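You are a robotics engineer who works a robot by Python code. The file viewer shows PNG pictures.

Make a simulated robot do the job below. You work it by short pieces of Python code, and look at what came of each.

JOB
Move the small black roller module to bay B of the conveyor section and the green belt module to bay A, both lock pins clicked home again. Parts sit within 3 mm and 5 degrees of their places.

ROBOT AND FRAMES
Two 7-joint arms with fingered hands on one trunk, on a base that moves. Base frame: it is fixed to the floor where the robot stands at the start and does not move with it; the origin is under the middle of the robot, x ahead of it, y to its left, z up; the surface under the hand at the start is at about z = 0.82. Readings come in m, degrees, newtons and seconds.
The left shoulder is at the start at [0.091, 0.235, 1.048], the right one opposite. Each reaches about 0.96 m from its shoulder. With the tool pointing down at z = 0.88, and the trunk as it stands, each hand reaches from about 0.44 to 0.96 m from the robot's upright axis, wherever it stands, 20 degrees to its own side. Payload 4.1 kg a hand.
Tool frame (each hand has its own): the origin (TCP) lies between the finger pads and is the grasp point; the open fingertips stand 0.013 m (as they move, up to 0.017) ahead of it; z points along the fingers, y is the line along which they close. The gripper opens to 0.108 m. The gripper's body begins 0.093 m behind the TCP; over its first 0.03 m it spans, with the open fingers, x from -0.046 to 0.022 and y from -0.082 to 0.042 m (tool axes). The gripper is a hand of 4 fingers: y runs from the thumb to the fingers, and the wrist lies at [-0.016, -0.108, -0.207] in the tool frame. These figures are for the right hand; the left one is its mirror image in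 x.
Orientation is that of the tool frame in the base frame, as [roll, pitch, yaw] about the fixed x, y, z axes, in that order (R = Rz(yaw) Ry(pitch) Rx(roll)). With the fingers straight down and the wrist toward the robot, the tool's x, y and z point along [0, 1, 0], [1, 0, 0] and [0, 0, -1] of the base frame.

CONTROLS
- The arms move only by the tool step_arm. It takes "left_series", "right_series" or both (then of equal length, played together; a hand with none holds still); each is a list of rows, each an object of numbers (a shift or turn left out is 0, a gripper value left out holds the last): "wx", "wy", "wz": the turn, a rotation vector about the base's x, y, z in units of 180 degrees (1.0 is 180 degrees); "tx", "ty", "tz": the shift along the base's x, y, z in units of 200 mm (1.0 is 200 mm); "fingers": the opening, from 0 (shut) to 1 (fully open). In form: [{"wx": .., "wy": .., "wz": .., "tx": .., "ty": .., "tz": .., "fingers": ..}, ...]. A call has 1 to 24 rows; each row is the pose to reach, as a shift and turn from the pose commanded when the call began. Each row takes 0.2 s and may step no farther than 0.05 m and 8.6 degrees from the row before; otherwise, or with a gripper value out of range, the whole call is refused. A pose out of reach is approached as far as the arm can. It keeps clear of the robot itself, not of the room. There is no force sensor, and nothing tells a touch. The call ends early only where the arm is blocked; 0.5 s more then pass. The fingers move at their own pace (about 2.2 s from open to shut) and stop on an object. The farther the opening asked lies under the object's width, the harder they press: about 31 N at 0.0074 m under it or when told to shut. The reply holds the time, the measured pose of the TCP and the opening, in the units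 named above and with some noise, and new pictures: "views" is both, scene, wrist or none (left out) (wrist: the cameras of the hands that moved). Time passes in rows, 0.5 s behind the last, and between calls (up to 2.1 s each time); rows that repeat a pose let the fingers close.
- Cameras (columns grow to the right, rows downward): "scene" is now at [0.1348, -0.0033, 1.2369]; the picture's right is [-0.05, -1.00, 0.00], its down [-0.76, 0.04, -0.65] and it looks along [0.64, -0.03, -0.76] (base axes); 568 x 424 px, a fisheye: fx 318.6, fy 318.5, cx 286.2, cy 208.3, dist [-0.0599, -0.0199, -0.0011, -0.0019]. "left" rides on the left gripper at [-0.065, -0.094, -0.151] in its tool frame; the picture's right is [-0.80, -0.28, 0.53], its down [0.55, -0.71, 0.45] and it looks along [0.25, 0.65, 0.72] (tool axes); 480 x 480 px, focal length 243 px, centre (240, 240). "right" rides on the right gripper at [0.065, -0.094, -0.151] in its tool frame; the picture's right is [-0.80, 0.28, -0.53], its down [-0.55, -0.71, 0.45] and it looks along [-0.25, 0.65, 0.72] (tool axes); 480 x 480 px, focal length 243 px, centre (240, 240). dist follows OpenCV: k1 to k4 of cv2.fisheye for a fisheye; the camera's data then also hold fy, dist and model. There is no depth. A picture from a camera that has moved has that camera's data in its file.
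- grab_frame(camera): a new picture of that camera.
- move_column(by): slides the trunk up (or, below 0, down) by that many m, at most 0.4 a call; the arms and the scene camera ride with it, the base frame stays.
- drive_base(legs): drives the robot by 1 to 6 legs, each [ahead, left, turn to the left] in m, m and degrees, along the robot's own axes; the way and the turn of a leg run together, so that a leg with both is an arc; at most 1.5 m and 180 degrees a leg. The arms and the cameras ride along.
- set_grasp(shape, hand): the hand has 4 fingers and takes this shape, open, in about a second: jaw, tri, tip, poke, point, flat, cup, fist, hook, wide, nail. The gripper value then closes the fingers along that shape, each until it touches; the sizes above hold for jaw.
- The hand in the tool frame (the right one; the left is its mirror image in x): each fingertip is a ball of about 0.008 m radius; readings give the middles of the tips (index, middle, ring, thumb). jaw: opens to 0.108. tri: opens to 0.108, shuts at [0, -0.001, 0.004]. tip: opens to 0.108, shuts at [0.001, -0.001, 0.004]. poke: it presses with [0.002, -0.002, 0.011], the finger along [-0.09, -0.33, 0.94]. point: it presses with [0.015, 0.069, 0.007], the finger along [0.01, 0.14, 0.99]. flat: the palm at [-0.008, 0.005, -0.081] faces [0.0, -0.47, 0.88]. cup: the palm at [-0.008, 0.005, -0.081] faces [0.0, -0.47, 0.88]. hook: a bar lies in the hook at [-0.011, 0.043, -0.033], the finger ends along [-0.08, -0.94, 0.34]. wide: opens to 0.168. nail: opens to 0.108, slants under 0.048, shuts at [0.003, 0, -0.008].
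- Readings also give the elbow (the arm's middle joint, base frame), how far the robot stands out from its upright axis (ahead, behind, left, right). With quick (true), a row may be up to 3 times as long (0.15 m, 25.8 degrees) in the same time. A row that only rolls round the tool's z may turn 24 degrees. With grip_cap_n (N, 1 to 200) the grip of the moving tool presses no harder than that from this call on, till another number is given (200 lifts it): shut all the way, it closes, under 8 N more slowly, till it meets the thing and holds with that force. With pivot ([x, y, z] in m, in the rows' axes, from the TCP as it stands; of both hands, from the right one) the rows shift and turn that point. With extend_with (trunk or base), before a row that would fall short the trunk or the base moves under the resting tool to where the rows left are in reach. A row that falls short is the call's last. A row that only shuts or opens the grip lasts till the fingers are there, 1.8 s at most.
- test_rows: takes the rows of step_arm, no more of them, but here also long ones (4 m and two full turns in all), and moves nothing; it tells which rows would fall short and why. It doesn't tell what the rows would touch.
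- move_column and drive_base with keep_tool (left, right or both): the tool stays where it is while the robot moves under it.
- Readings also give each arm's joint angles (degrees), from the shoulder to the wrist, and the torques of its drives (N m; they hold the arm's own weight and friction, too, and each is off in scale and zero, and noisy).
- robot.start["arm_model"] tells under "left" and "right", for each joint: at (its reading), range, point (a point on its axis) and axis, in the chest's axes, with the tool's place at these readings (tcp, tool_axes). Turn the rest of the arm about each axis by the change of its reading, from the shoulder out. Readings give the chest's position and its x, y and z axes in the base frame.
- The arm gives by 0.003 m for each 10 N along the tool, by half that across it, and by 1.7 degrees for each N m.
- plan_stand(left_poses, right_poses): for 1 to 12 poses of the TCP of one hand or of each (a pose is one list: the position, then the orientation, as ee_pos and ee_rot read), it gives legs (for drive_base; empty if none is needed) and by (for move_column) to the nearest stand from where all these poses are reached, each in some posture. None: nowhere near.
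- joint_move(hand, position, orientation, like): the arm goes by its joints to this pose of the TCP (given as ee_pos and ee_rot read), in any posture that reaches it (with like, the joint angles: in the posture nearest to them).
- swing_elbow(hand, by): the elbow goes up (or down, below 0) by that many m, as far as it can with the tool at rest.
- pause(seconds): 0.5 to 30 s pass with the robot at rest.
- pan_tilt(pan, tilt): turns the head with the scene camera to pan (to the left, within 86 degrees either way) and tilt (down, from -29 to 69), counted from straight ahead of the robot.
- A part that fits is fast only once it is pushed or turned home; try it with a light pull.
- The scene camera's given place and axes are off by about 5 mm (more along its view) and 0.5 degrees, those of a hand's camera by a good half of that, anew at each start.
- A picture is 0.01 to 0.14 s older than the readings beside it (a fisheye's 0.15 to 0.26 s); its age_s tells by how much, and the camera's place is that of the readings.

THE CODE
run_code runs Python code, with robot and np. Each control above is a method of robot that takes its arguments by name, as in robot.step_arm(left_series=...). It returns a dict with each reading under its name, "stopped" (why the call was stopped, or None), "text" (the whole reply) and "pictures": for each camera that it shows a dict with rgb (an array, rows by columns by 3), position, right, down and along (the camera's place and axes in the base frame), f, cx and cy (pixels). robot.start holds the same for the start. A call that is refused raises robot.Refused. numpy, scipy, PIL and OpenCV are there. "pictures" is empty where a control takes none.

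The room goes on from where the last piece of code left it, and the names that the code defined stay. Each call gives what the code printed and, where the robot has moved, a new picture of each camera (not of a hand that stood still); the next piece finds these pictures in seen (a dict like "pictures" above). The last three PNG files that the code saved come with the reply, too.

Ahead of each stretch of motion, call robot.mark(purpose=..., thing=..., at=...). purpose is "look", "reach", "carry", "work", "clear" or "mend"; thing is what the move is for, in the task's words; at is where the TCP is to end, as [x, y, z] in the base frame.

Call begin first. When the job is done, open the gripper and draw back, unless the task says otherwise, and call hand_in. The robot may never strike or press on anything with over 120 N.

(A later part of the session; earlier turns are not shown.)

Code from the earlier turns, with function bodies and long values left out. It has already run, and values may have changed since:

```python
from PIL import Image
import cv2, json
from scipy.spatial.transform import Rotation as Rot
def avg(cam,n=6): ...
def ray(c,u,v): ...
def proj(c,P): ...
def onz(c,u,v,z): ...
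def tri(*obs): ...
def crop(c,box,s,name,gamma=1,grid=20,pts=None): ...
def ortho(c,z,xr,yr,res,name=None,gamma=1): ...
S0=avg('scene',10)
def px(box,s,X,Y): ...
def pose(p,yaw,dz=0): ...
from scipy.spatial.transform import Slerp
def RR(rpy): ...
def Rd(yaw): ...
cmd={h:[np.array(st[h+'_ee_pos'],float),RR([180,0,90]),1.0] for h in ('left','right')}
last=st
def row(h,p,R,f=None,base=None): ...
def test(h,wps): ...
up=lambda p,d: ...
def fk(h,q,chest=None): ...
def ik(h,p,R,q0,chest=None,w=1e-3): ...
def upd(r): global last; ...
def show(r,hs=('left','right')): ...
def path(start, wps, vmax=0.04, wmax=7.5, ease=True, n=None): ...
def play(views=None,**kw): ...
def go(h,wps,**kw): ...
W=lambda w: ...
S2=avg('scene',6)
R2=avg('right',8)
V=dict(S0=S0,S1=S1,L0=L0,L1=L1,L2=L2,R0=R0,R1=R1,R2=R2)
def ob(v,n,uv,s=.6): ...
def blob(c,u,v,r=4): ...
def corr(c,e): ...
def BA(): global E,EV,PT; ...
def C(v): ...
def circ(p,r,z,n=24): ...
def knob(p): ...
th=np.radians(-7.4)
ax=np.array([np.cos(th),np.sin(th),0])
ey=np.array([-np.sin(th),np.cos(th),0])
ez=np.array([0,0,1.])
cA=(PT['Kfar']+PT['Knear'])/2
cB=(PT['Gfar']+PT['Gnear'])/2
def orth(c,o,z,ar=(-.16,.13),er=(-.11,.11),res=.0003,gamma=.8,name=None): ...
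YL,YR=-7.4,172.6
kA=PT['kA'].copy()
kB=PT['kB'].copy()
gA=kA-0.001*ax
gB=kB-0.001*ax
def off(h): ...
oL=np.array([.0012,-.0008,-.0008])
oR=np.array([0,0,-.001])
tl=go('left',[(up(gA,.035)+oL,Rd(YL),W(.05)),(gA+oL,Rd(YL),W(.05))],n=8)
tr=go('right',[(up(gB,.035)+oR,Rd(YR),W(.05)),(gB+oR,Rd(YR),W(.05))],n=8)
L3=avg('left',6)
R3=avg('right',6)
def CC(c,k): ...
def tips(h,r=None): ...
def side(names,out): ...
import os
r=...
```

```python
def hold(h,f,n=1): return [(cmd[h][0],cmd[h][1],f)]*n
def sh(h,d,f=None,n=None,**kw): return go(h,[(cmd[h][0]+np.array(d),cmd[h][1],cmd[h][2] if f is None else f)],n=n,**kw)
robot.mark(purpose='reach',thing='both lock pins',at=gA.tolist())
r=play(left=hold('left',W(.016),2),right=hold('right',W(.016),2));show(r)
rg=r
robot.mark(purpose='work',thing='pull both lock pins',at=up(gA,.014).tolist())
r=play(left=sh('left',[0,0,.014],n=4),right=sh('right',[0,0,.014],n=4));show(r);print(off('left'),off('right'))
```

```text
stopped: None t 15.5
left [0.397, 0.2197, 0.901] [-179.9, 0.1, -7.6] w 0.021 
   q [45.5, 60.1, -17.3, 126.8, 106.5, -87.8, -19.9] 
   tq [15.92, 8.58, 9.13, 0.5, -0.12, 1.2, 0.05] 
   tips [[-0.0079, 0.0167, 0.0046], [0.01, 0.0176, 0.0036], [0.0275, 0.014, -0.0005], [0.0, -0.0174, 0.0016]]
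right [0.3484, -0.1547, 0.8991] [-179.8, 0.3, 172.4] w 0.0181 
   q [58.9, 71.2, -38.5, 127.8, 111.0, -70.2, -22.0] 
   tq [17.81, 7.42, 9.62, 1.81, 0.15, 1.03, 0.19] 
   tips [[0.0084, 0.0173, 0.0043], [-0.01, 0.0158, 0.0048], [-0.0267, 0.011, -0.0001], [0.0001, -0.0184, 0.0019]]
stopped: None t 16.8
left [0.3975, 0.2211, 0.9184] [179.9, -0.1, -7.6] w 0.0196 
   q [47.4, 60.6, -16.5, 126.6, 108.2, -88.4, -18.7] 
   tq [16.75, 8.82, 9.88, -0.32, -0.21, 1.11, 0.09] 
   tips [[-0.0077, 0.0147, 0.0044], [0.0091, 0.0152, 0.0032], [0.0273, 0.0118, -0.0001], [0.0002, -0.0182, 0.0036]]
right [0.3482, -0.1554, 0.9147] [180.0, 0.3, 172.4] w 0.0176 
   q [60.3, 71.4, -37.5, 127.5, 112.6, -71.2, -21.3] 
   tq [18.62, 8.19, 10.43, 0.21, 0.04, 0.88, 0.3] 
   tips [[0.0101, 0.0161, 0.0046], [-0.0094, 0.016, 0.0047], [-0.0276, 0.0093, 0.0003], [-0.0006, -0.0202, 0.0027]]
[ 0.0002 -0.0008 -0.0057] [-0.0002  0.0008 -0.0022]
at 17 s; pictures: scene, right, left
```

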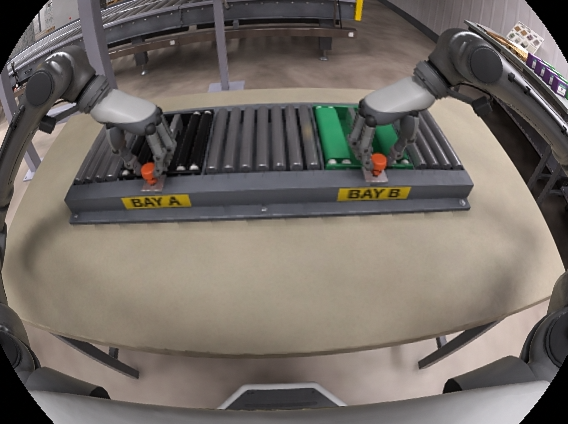

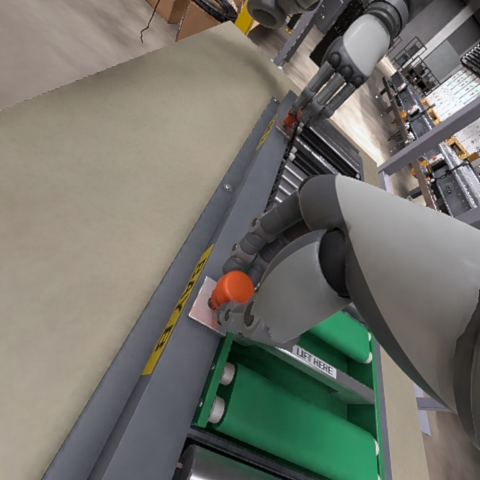

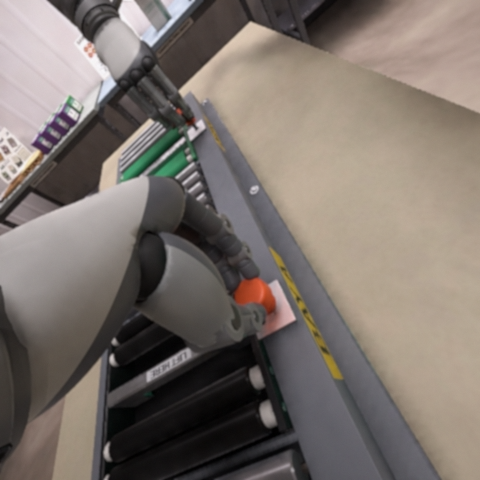

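```python
L4=avg('left',6);R4=avg('right',6);S4=avg('scene',8)
def multi(items,out):
    ims=[]
    for it in items:
        c,box,s=it[:3];crop(c,box,s,'/tmp/t.png',.8,10,it[3] if len(it)>3 else None);ims.append(np.array(Image.open('/tmp/t.png')))
    H=max(i.shape[0] for i in ims)
    Image.fromarray(np.hstack([np.pad(i,((0,H-i.shape[0]),(0,4),(0,0))) for i in ims])).save(out)
multi([(L4,(200,230,310,370),6,proj(CC(L4,'L'),np.r_[knob(kA)[::2],tips('left')])),(R4,(180,230,290,370),6,proj(CC(R4,'R'),np.r_[knob(kB)[::2],tips('right')]))],'a.png')
multi([(S4,(120,140,180,200),12),(S4,(345,130,405,190),12)],'b.png')
multi([(L4,(160,95,220,155),12),(R4,(260,95,320,155),12)],'c.png')
```

```text
at 17 s; pictures: b.png, t.png, c.png
```

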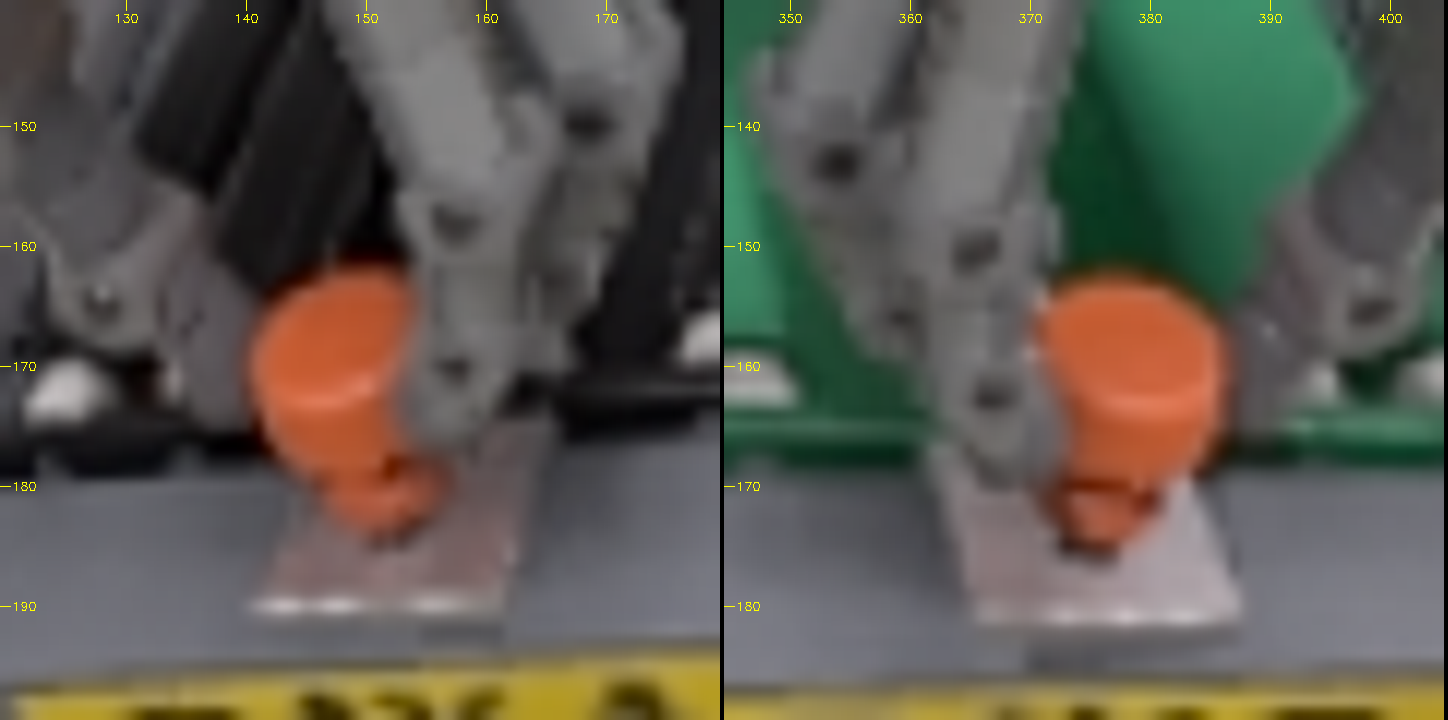

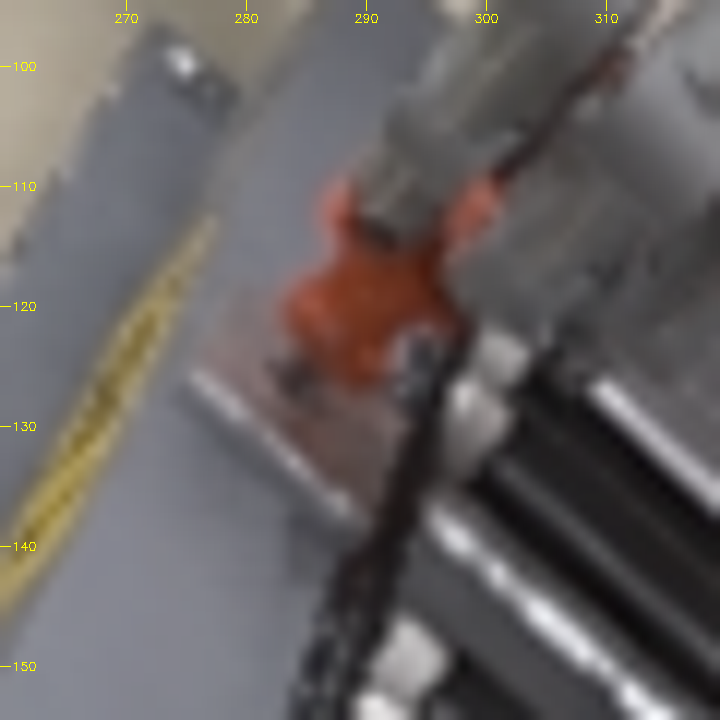

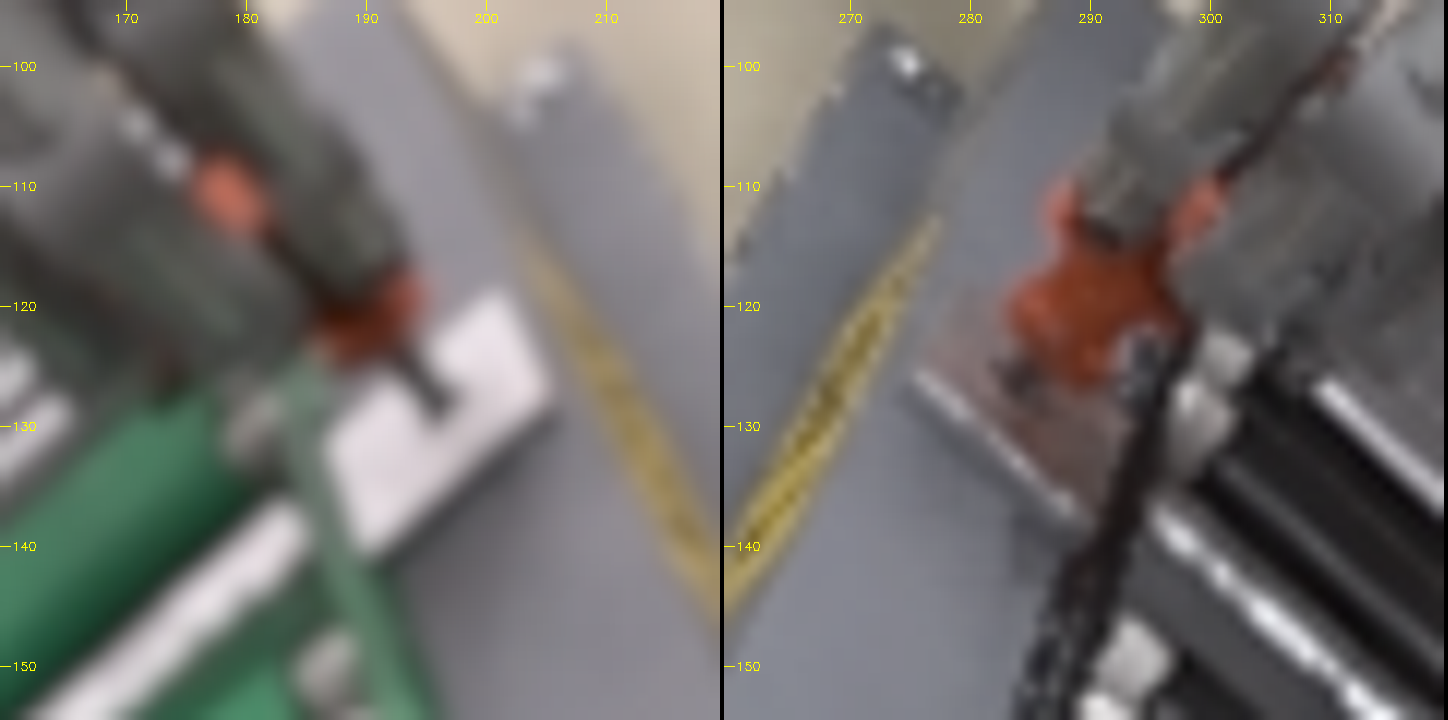

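View /workdir/runs/start0/a.png

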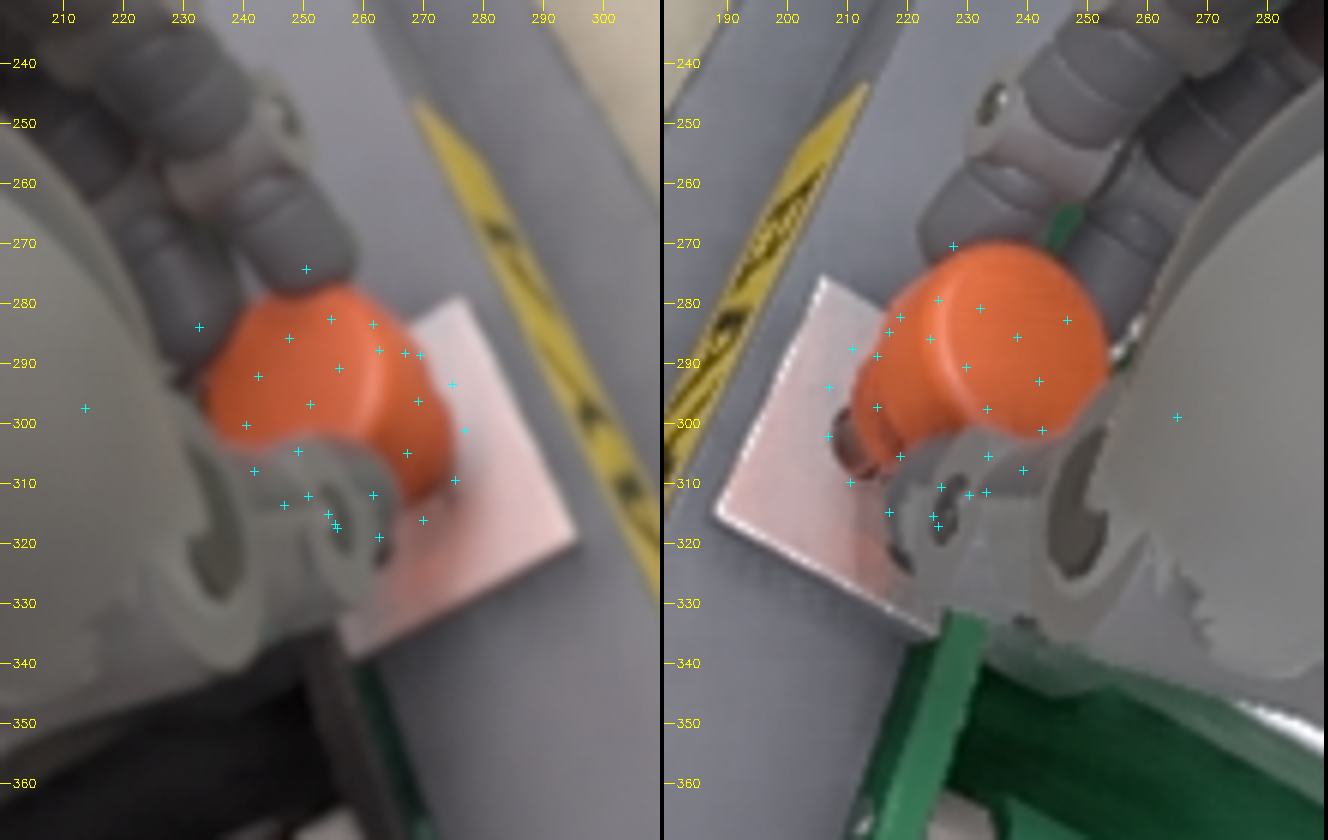

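```python
print(last['text'])
def multi(items,out):
    ims=[]
    for it in items:
        c,box,s=it[:3];crop(c,box,s,'/tmp/t.bmp',.8,10,it[3] if len(it)>3 else None);ims.append(np.array(Image.open('/tmp/t.bmp')))
    H=max(i.shape[0] for i in ims)
    Image.fromarray(np.hstack([np.pad(i,((0,H-i.shape[0]),(0,4),(0,0))) for i in ims])).save(out)
print('A',tri((CC(S4,'S'),147.4,167.4),(CC(L4,'L'),*px((200,230),6,293,367))))
print('B',tri((CC(S4,'S'),378.75,158.25),(CC(R4,'R'),*px((180,230),6,1022-664,342))))
print('tAnl',tri((CC(S4,'S'),*px((120,140),12,248,604)),(CC(L4,'L'),*px((200,230),6,579,537))),PT['tAnl'])
print('tBnr',tri((CC(S4,'S'),*px((345,130),12,1243-724,612)),(CC(R4,'R'),*px((180,230),6,713-664,513))),PT['tBnr'])
print(S4['position'],S2['position'],L4['position']-L3['position'],R4['position']-R3['position'])
for n in ('tAnl','tAnr'): print(n,proj(CC(L4,'L'),PT[n]))
print(px((200,230),6,579,537),px((200,230),6,463,295))
for n in ('tBnl','tBnr'): print(n,proj(CC(R4,'R'),PT[n]))
print(px((180,230),6,824-664,275),px((180,230),6,713-664,513))
```

```text
clock: 16.8
left_ee_pos: [0.3975, 0.2211, 0.9184]
left_ee_rot: [179.9, -0.1, -7.6]
left_width: 0.0196
left_shape: jaw
left_fingertips: [[-0.0077, 0.0147, 0.0044], [0.0091, 0.0152, 0.0032], [0.0273, 0.0118, -0.0001], [0.0002, -0.0182, 0.0036]]
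left_joint angles: [47.4, 60.6, -16.5, 126.6, 108.2, -88.4, -18.7]
left_joint torques: [16.75, 8.82, 9.88, -0.32, -0.21, 1.11, 0.09]
left_elbow: [0.2568, 0.5697, 0.9566]
right_ee_pos: [0.3482, -0.1554, 0.9147]
right_ee_rot: [180.0, 0.3, 172.4]
right_width: 0.0176
right_shape: jaw
right_fingertips: [[0.0101, 0.0161, 0.0046], [-0.0094, 0.016, 0.0047], [-0.0276, 0.0093, 0.0003], [-0.0006, -0.0202, 0.0027]]
right_joint angles: [60.3, 71.4, -37.5, 127.5, 112.6, -71.2, -21.3]
right_joint torques: [18.62, 8.19, 10.43, 0.21, 0.04, 0.88, 0.3]
right_elbow: [0.1095, -0.501, 1.0433]
left joints allow a turn about the tool's z of: [170.0, -50.0]
right joints allow a turn about the tool's z of: [50.0, -170.0]
trunk travel left (down, up): [-0.54, 0.4]
robot x, y, heading: [-0.1248, 0.0883, -7.6]
stands out: [0.563, 0.289, 0.615, 0.625]
chest position: [-0.1197, 0.0872, 1.0355]
chest axes: [[0.9912, -0.1323, -0.0043], [0.1323, 0.9912, 0.0002], [0.0043, -0.0008, 1.0]]
head pan, tilt: [-2.8, 49.6]
A (array([0.3949, 0.2195, 0.9158]), [array([ 0.1, -0.3]), array([0.6, 0.1])])
B (array([ 0.3473, -0.1525,  0.9173]), [array([-0.6, -1.2]), array([-2.9,  0.5])])
tAnl (array([0.3832, 0.2436, 0.8789]), [array([ 0.1, -0.1]), array([0.3, 0. ])]) [0.3842 0.2431 0.877 ]
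tBnr (array([ 0.3293, -0.1721,  0.8784]), [array([-0., -0.]), array([-0.1, -0. ])]) [ 0.3303 -0.1725  0.877 ]
[0.0083 0.0661 1.2391] [0.0077 0.0665 1.2389] [-0.0011 -0.0018  0.0187] [ 0.0011 -0.0014  0.0182]
tAnl [[295.9443 319.7922]]
tAnr [[276.9852 278.926 ]]
(296.0, 319.0) (276.6666666666667, 278.6666666666667)
tBnl [[206.1128 276.671 ]]
tBnr [[187.8876 316.2068]]
(206.16666666666666, 275.3333333333333) (187.66666666666666, 315.0)
at 17 s; pictures: none, as the robot has not moved
```

```python
robot.mark(purpose='work',thing='pull the lock pin of bay B',at=up(gB,.025).tolist())
r=play(right=sh('right',[0,0,.009],n=3));show(r,['right']);print(off('right'))
L5=avg('left',6);R5=avg('right',6);S5=avg('scene',8)
multi([(L5,(160,95,220,155),12),(S5,(345,130,405,190),12)],'a.png')
multi([(R4,(170,230,290,370),6),(R5,(170,230,290,370),6,proj(CC(R5,'R'),[PT[n] for n in ('tBnl','tBnr','tBfr')]))],'b.png')
```

```text
stopped: None t 17.9
right [0.3483, -0.1563, 0.9239] [-179.9, 0.2, 172.4] w 0.0191 
   q [61.2, 71.6, -37.0, 127.1, 113.6, -72.1, -21.1] 
   tq [18.7, 7.9, 9.85, 0.12, 0.02, 0.5, 0.17] 
   tips [[0.0088, 0.0159, 0.0052], [-0.0094, 0.016, 0.0047], [-0.0276, 0.0093, 0.0003], [-0.002, -0.0209, 0.0032]]
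[-0.0003  0.0017 -0.0024]
at 18 s; pictures: scene, right, a.png, b.png
```

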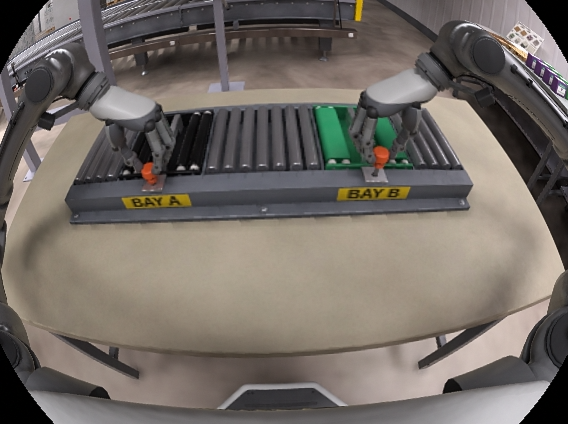

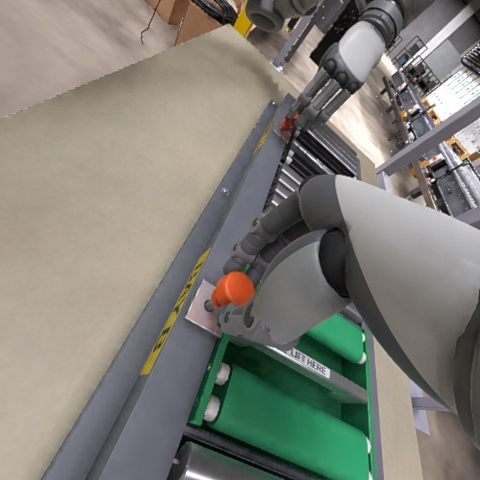

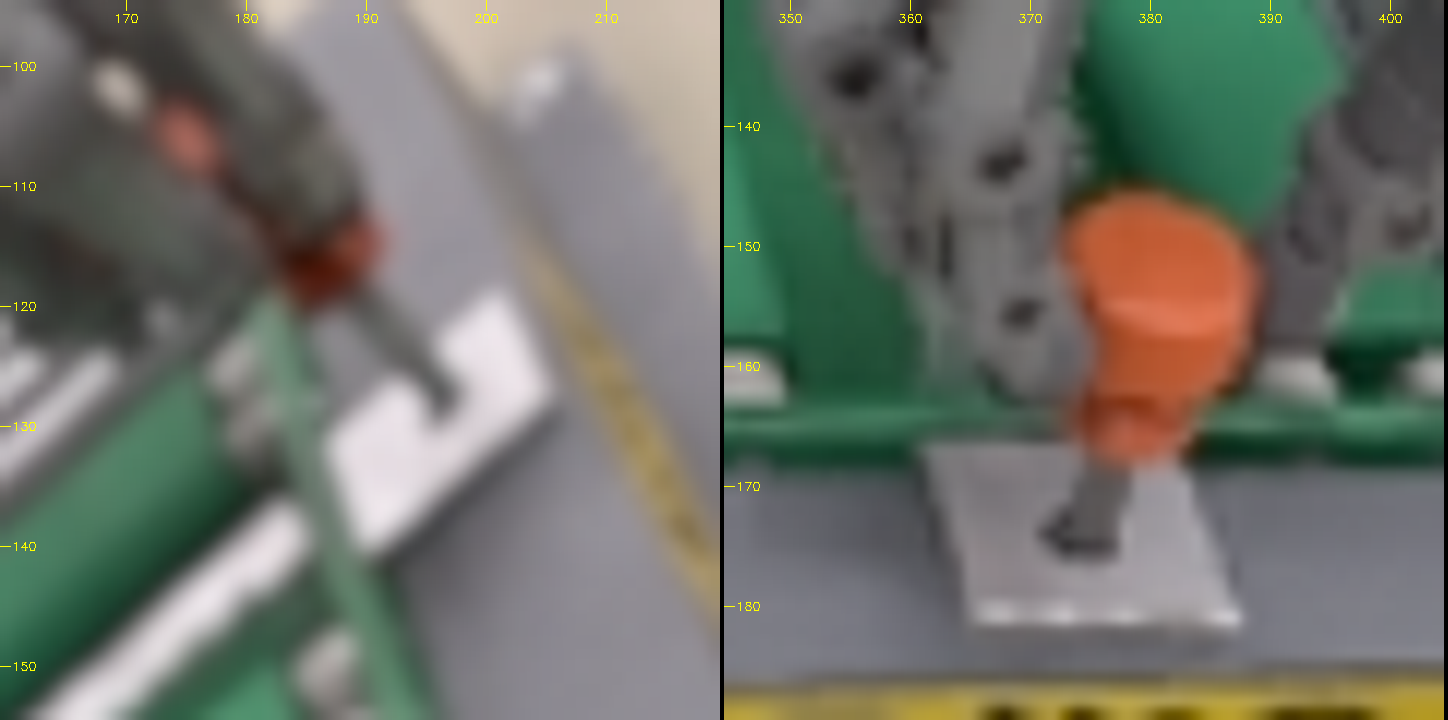

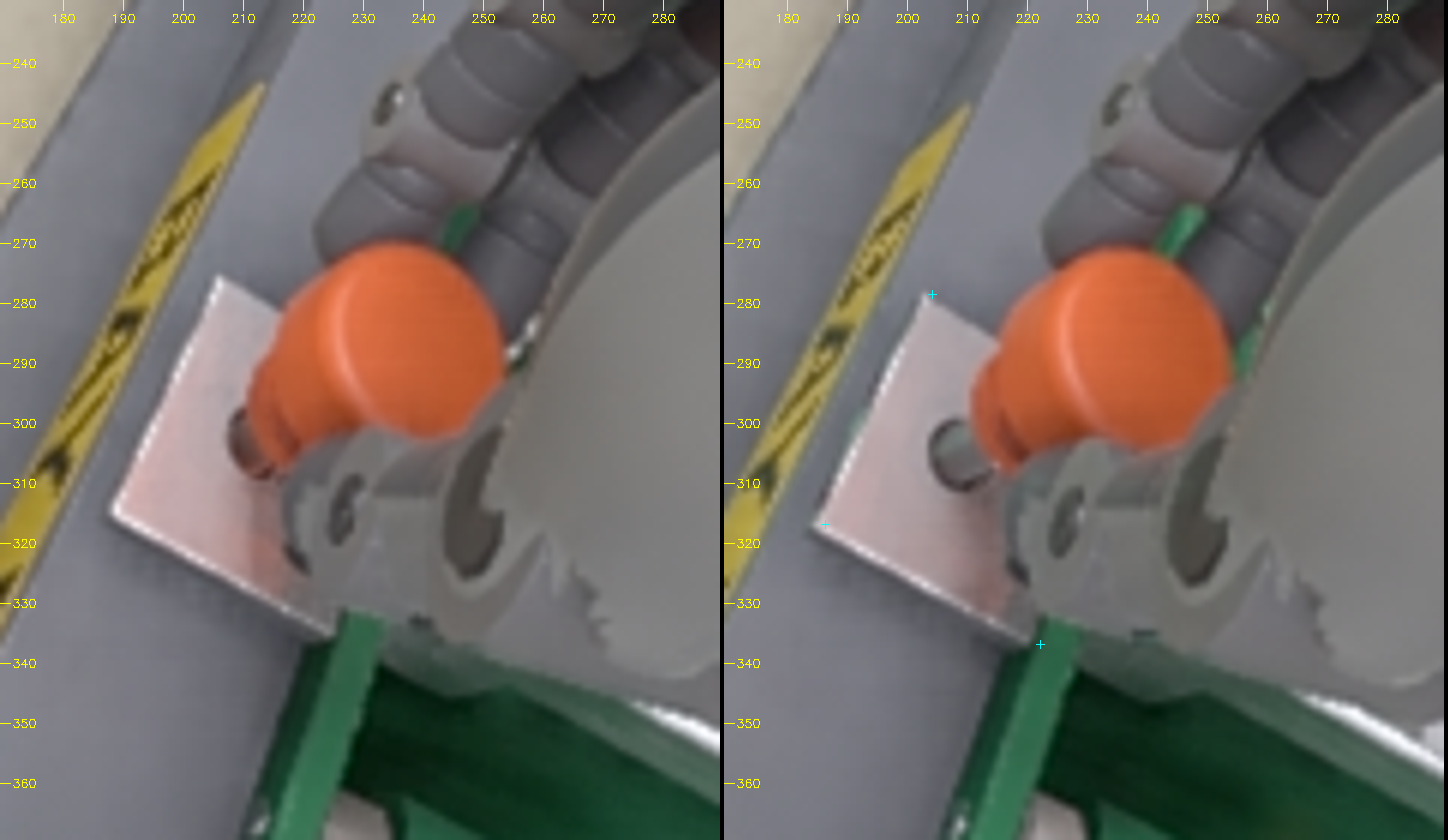

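```python
mid=(cA+cB)/2
def P(a,e,z): return np.array([mid[0],mid[1],0])+a*ax+e*ey+z*ez
def AE(p): p=np.array(p)-[mid[0],mid[1],0];return np.array([p@ax,p@ey,p[2]]).T
print(AE(cmd['right'][0]),AE(cmd['left'][0]))
wait=P(-.12,-.37,.985)
print(test('right',[(up(cmd['right'][0],.045),Rd(YR)),(wait,Rd(YR))]))
robot.mark(purpose='work',thing='draw out the lock pin of bay B',at=up(cmd['right'][0],.04).tolist())
r=play(right=sh('right',[0,0,.04],n=6));show(r,['right'])
L6=avg('left',6);R6=avg('right',6);S6=avg('scene',8)
multi([(L6,(140,70,220,150),9),(S6,(345,105,425,185),9)],'a.png')
multi([(R6,(160,230,290,370),7,proj(CC(R6,'R'),[PT[n] for n in ('tBnl','tBnr','tBfr')]))],'b.png')
```

```text
[-0.1218 -0.1893  0.9215] [-0.1208  0.189   0.9127]
every row is in reach
right fingertips at the last pose, as now bent (base frame): [[0.32, -0.317, 0.98], [0.338, -0.319, 0.981], [0.355, -0.329, 0.985], [0.325, -0.355, 0.982]]
stopped: None t 19.6
right [0.3487, -0.1556, 0.9608] [-179.9, 0.2, 172.4] w 0.0182 
   q [65.0, 71.7, -35.0, 125.2, 117.4, -75.1, -19.8] 
   tq [18.37, 7.74, 9.72, -0.94, -0.14, 0.63, 0.14] 
   tips [[0.0088, 0.0159, 0.0052], [-0.0104, 0.0156, 0.0043], [-0.0276, 0.0093, 0.0003], [-0.0015, -0.0195, 0.0031]]
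at 20 s; pictures: scene, right, a.png, b.png
```

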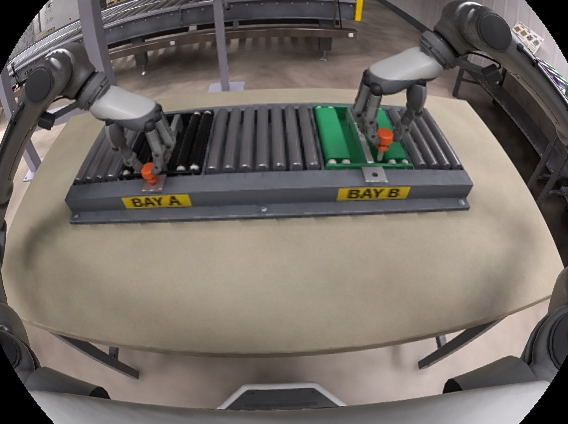

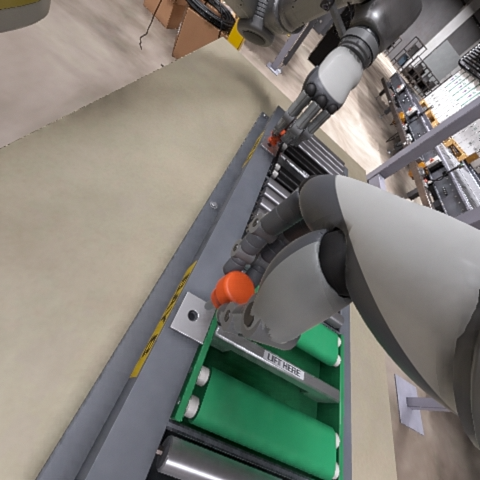

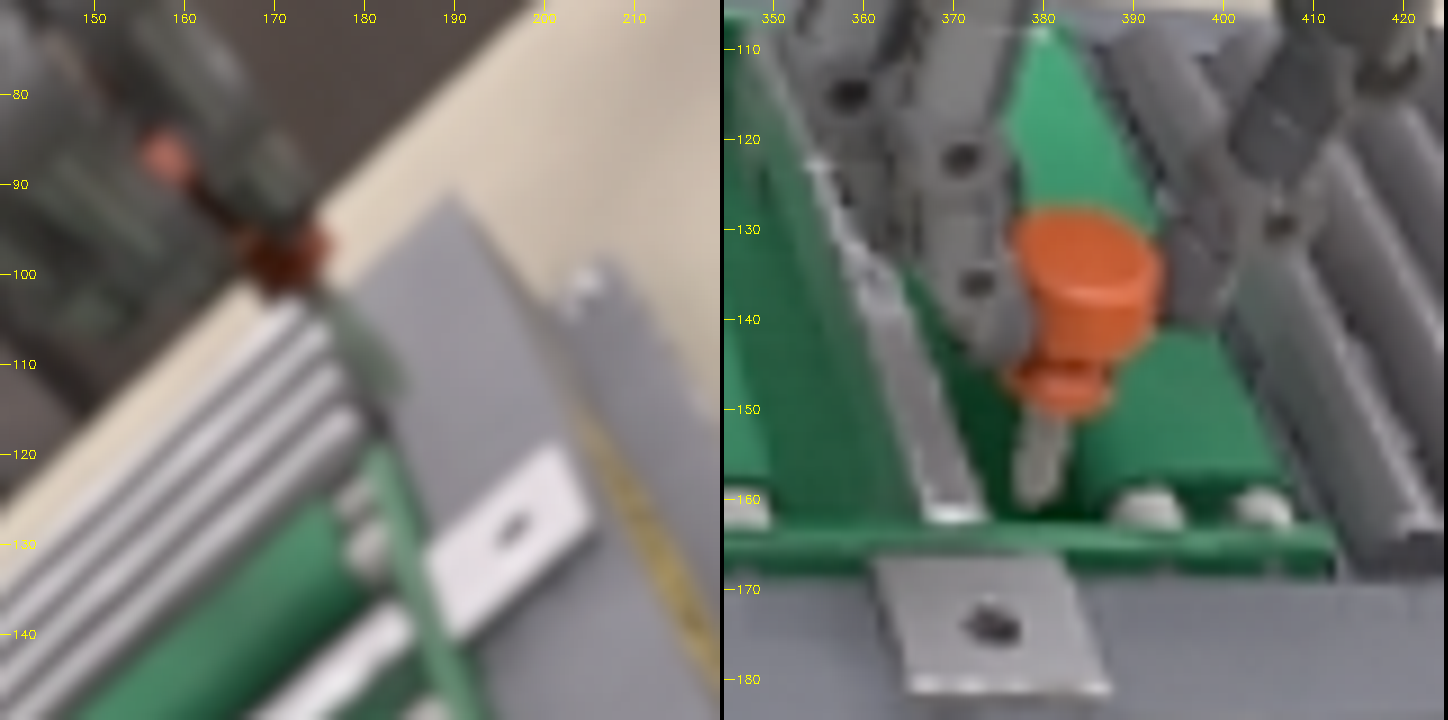

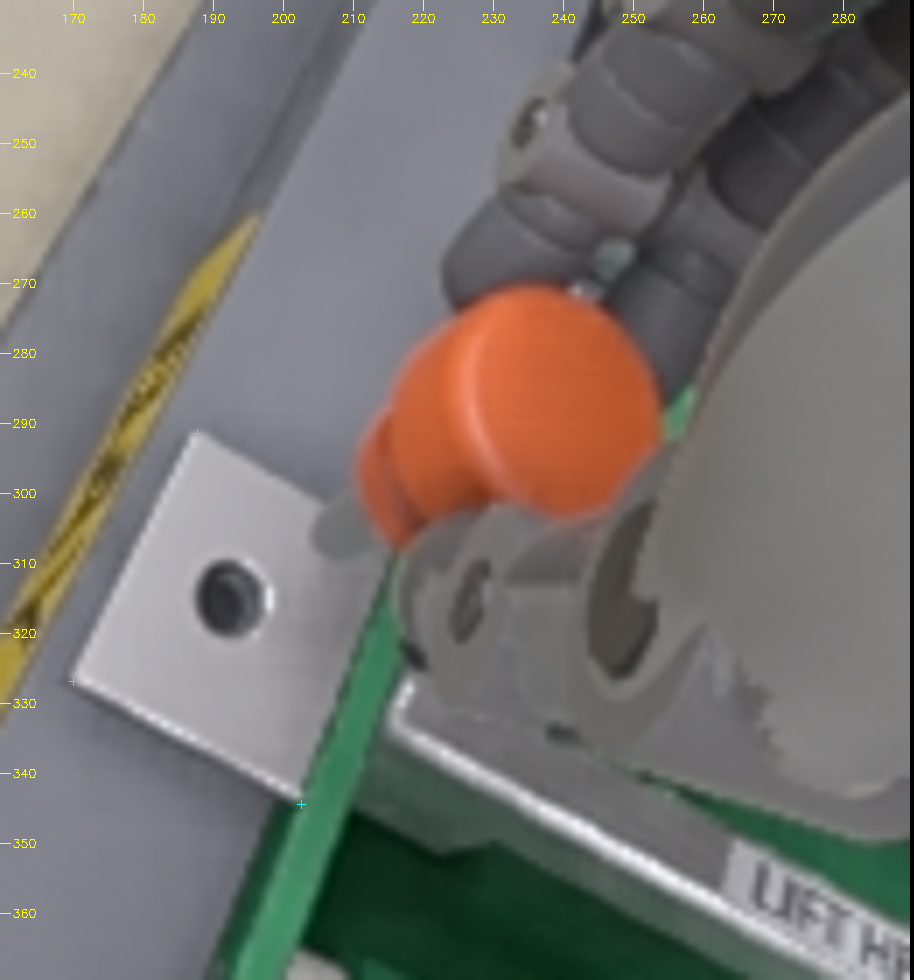

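```python
V.update(L3=L3,R3=R3,R6=R6,S6=S6,L6=L6)
for n,xy in dict(tBnl=(197,432),tBnr=(72,680),tBfr=(301,801),hB=(234,598)).items(): ob('R6',n,px((160,230),7,*xy),.4)
for n,xy in dict(tBnl=(905-724,686),tBnr=(1114-724,686),tBfl=(874-724,556),hB=(992-724,626)).items(): ob('S6',n,px((345,105),9,*xy),.5)
for n,xy in dict(tBnl=(595,523),tBnr=(555,440),hB=(515,527),fNR=(452,190),bolt3=(589,284)).items(): ob('L6',n,px((140,70),9,*xy),.6)
for n,xy in dict(tAnr=(411,250),tAnl=(530,505),kA=(254,368)).items(): ob('L3',n,px((200,230),6,*xy),.5)
for n,xy in dict(tBnl=(872-660,238),tBnr=(760-660,486),kB=(1030-660,352)).items(): ob('R3',n,px((180,230),6,*xy),.5)
BA()
rB=last
tipB,res=tri((C('R6'),*px((160,230),7,336,533)),(C('S6'),*px((345,105),9,1037-724,482)),(C('L6'),*px((140,70),9,380,372)));print(tipB,res)
topB,res=tri((C('R6'),*px((160,230),7,557,402)),(C('S6'),*px((345,105),9,1085-724,251)));print(topB,res)
print(AE(tipB),AE(topB),AE(PT['hB']),AE(last['right_ee_pos']))
```

```text
rms 0.4514289211892161 []
S [ 5.3143  3.4219 -2.8983] [-0.3293  0.1314 -0.1805]
L [-1.7386 -0.9751  3.022 ] [-0.2103 -0.1254 -0.0326]
R [ 1.9143 -0.4198  0.6103] [ 0.029  -0.0179  0.0935]
Gfar [ 0.5602 -0.1826  0.8773]
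Glf [ 0.4995 -0.1749  0.8774]
Gln [ 0.4397 -0.1671  0.8773]
Gnear [ 0.3771 -0.1589  0.8773]
Kfar [0.609  0.1937 0.8773]
Klf [0.5477 0.203  0.8774]
Kln [0.4881 0.2107 0.8773]
Knear [0.4261 0.2175 0.8773]
bolt1 [0.3878 0.4139 0.8352]
bolt2 [0.3404 0.0373 0.8347]
bolt3 [ 0.2916 -0.3364  0.836 ]
fFR [ 0.5663 -0.3932  0.8673]
fNL [0.4046 0.4261 0.8709]
fNR [ 0.3022 -0.3588  0.8698]
hB [ 0.3483 -0.1544  0.8771]
kA [0.3977 0.2209 0.9042]
kB [ 0.3488 -0.1547  0.9042]
tAfl [0.4206 0.2386 0.8763]
tAfr [0.4155 0.1982 0.8762]
tAnl [0.3839 0.2433 0.8763]
tAnr [0.3787 0.2034 0.8764]
tBfl [ 0.3714 -0.1377  0.8763]
tBfr [ 0.3667 -0.1774  0.8763]
tBnl [ 0.3353 -0.1329  0.8763]
tBnr [ 0.33   -0.1724  0.8765]
[ 0.3474 -0.1553  0.9152] [array([1. , 0.2]), array([ 0.2, -0.6]), array([1. , 0.1])]
[ 0.3478 -0.1536  0.966 ] [array([ 0.2, -0. ]), array([0. , 0.1])]
[-0.1223 -0.19    0.9152] [-0.1221 -0.1883  0.966 ] [-0.1216 -0.1891  0.8771] [-0.121  -0.1902  0.9608]
at 20 s; pictures: none, as the robot has not moved
```

```python
cA=(PT['Kfar']+PT['Knear'])/2;cB=(PT['Gfar']+PT['Gnear'])/2
print(AE(cA),AE(cB))
robot.mark(purpose='carry',thing='lock pin of bay B, held aside',at=wait.tolist())
tr=go('right',[(wait,Rd(YR),cmd['right'][2])],n=8)
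r=play(right=tr,left=sh('left',[0,0,-.006],n=4))
robot.mark(purpose='clear',thing='lock pin of bay A, left unlatched',at=cmd['left'][0].tolist())
r=upd(robot.set_grasp(shape='tri',hand='left'));cmd['left'][2]=1.0
show(r);print(off('left'),off('right'))
```

```text
[-0.0001  0.1898  0.8773] [-0.0001 -0.1897  0.8773]
stopped: None t 22.7
left [0.3974, 0.2198, 0.9081] [-179.8, 0.1, -7.7] w 0.1046 
   q [46.5, 60.4, -16.9, 126.6, 107.6, -88.1, -19.3] 
   tq [15.82, 9.09, 8.28, 0.31, -0.46, 0.68, -0.04] 
   tips [[-0.009, 0.0566, 0.0053], [0.0088, 0.0593, 0.0049], [0.0272, -0.0081, -0.0574], [0.0069, -0.0602, 0.0021]]
right [0.3259, -0.3345, 0.9861] [179.9, -0.2, 172.4] w 0.0185 
   q [54.4, 88.3, -25.9, 109.2, 132.7, -87.0, -46.6] 
   tq [15.66, 12.2, 10.59, 0.28, 0.27, 0.59, 0.23] 
   tips [[0.0088, 0.0159, 0.0052], [-0.0104, 0.0156, 0.0043], [-0.0276, 0.0093, 0.0003], [-0.0008, -0.0191, 0.0026]]
[ 0.0003  0.0005 -0.0014] [ 0.0006  0.0004 -0.0011]
at 23 s; pictures: scene, right, left
```

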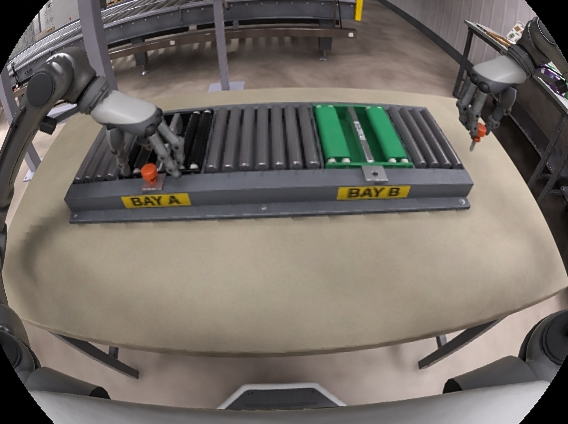

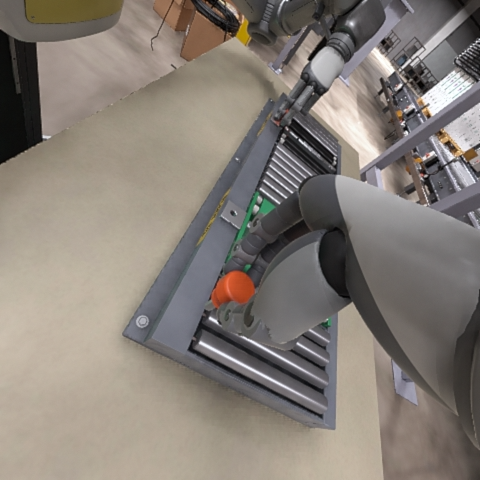

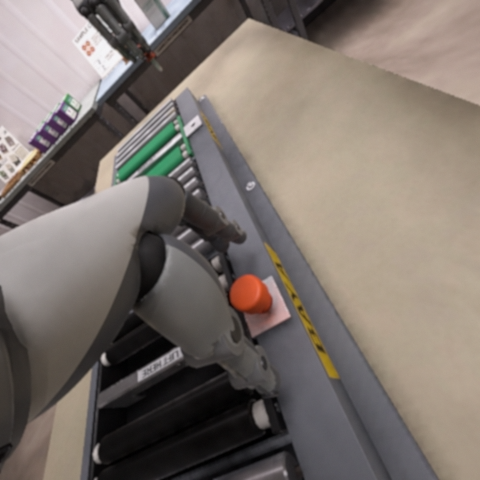

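```python
def rounded(start,wps,r=.03,k=4):
    K=[start]+list(wps);out=[]
    for i in range(1,len(K)-1):
        a,b,c=[np.array(K[j][0]) for j in (i-1,i,i+1)]
        la,lc=np.linalg.norm(a-b),np.linalg.norm(c-b)
        ua,uc=min(r/la,.5),min(r/lc,.5)
        p0=b+(a-b)*ua;p2=b+(c-b)*uc
        f0=K[i][2]+(K[i-1][2]-K[i][2])*ua;f2=K[i][2]+(K[i+1][2]-K[i][2])*uc
        R0=Slerp([0,1],Rot.concatenate([K[i][1],K[i-1][1]]))(ua);R2=Slerp([0,1],Rot.concatenate([K[i][1],K[i+1][1]]))(uc)
        sl=Slerp([0,1],Rot.concatenate([R0,R2]))
        for t in np.linspace(0,1,k+1):
            out.append(((1-t)**2*p0+2*t*(1-t)*b+t*t*p2,sl(t),f0+(f2-f0)*t))
    return out+[K[-1]]
def flow(h,wps,r=.03,**kw): return go(h,rounded(tuple(cmd[h]),wps,r),**kw)
gG=P(-.001,-.1897,.871)
robot.mark(purpose='reach',thing='green belt module',at=gG.tolist())
t=flow('left',[(up(cmd['left'][0],.06),Rd(YL),.9),(up(gG,.085),Rd(YL),W(.025)),(up(gG,.032),Rd(YL),W(.025))],r=.04)
print(len(t))
r=play(left=t);show(r,['left']);print(off('left'),AE(r['left_ee_pos']))
L7=avg('left',6);R7=avg('right',6);S7=avg('scene',6)
def bar(c,z=.8773): return np.array([[c[0],c[1],z]+a*ax+e*ey for a in np.arange(-.09,.091,.03) for e in (-.007,.007)])
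multi([(L7,(170,220,380,400),5,proj(CC(L7,'L'),np.r_[bar(cB),tips('left')]))],'a.png')
multi([(S7,(300,80,420,190),8,proj(CC(S7,'S'),np.r_[bar(cB),tips('left')]))],'b.png')
```

```text
16
stopped: None t 27.2
left [0.4675, -0.17, 0.9045] [-179.8, 0.1, -7.3] w 0.0406 
   q [79.6, 14.6, -46.4, 83.2, 82.8, -78.2, -12.0] 
   tq [24.05, 4.0, 9.77, 2.56, -0.54, 0.64, 0.05] 
   tips [[-0.0088, 0.0477, 0.0045], [0.0093, 0.0201, 0.0042], [0.0264, -0.0081, -0.0595], [0.0004, -0.021, 0.004]]
[ 0.0003 -0.0006 -0.0015] [-0.0013 -0.1892  0.9045]
at 28 s; pictures: scene, left, a.png, b.png
```

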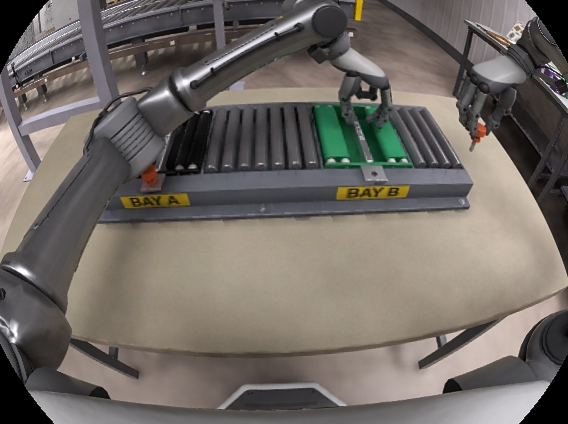

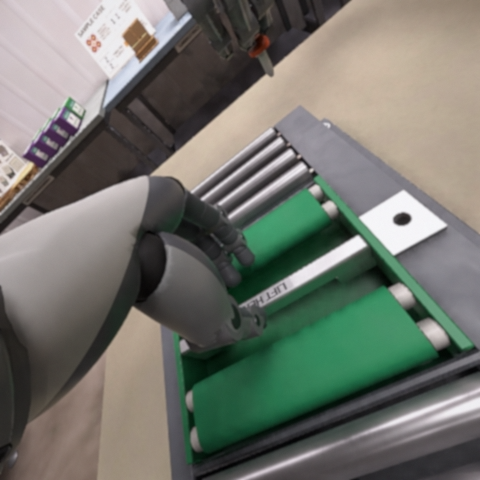

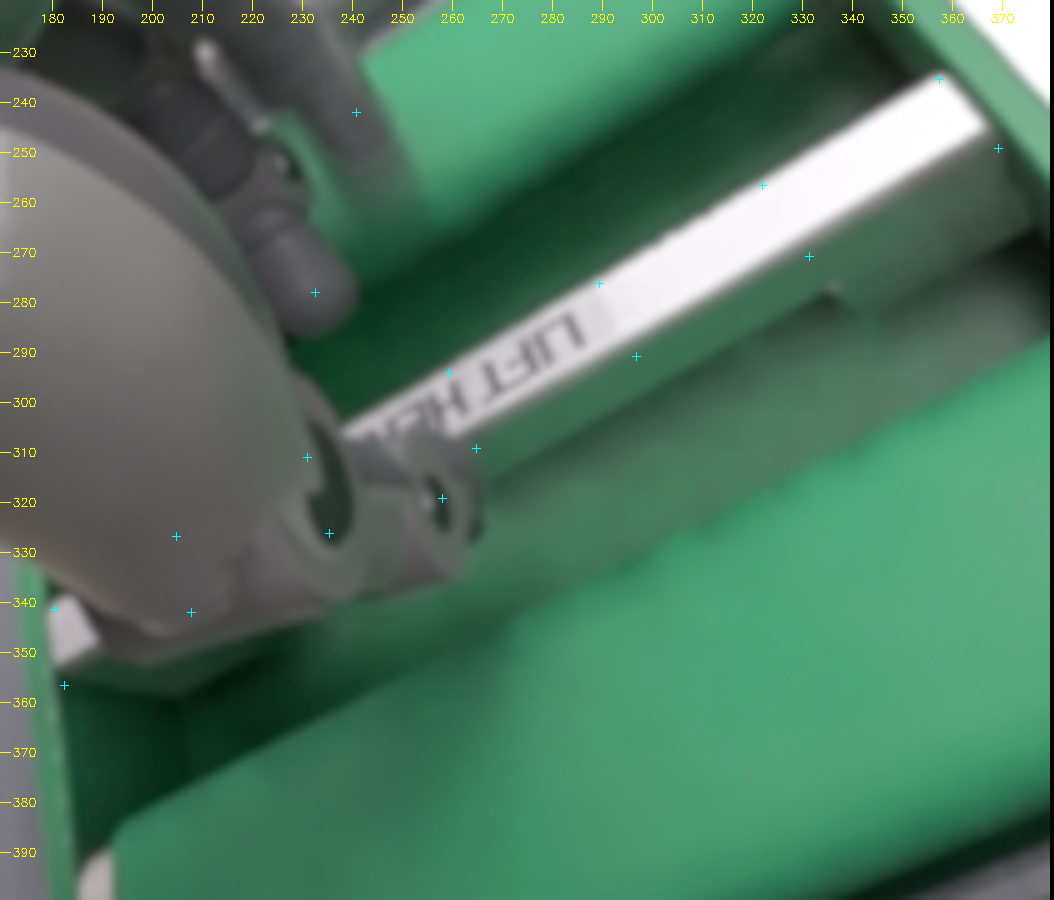

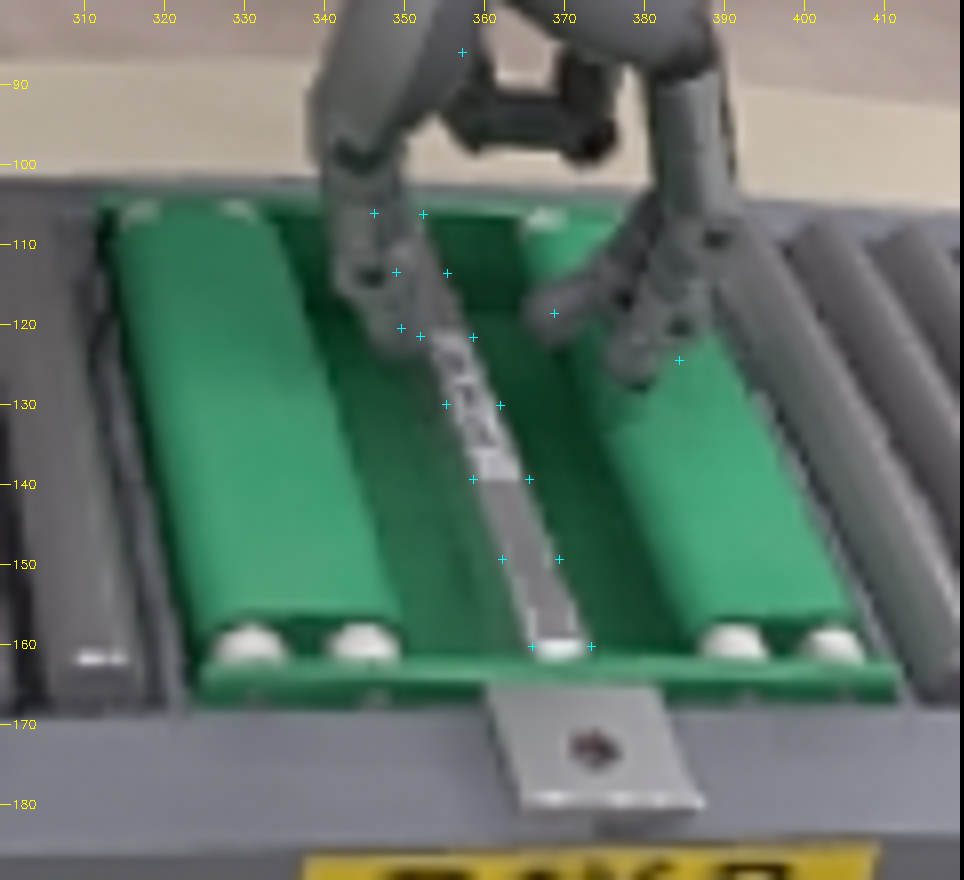

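```python
L7=avg('left',6);R7=avg('right',6);S7=avg('scene',6)
multi([(L7,(170,200,460,400),4,proj(CC(L7,'L'),np.r_[bar(cB),tips('left'),[PT[n] for n in ('tBnl','tBnr','tBfr','tBfl','hB')]]))],'a.png')
multi([(S7,(300,80,420,190),8,proj(CC(S7,'S'),np.r_[bar(cB),tips('left')]))],'b.png')
print(test('left',[(cmd['left'][0],cmd['left'][1])]))
print(L7['position'])
```

```text
every row is in reach
left fingertips at the last pose, as now bent (base frame): [[0.455, -0.198, 0.9], [0.473, -0.192, 0.9], [0.495, -0.167, 0.964], [0.471, -0.151, 0.901]]
[ 0.4157 -0.0718  1.0544]
at 28 s; pictures: scene, a.png, b.png
```

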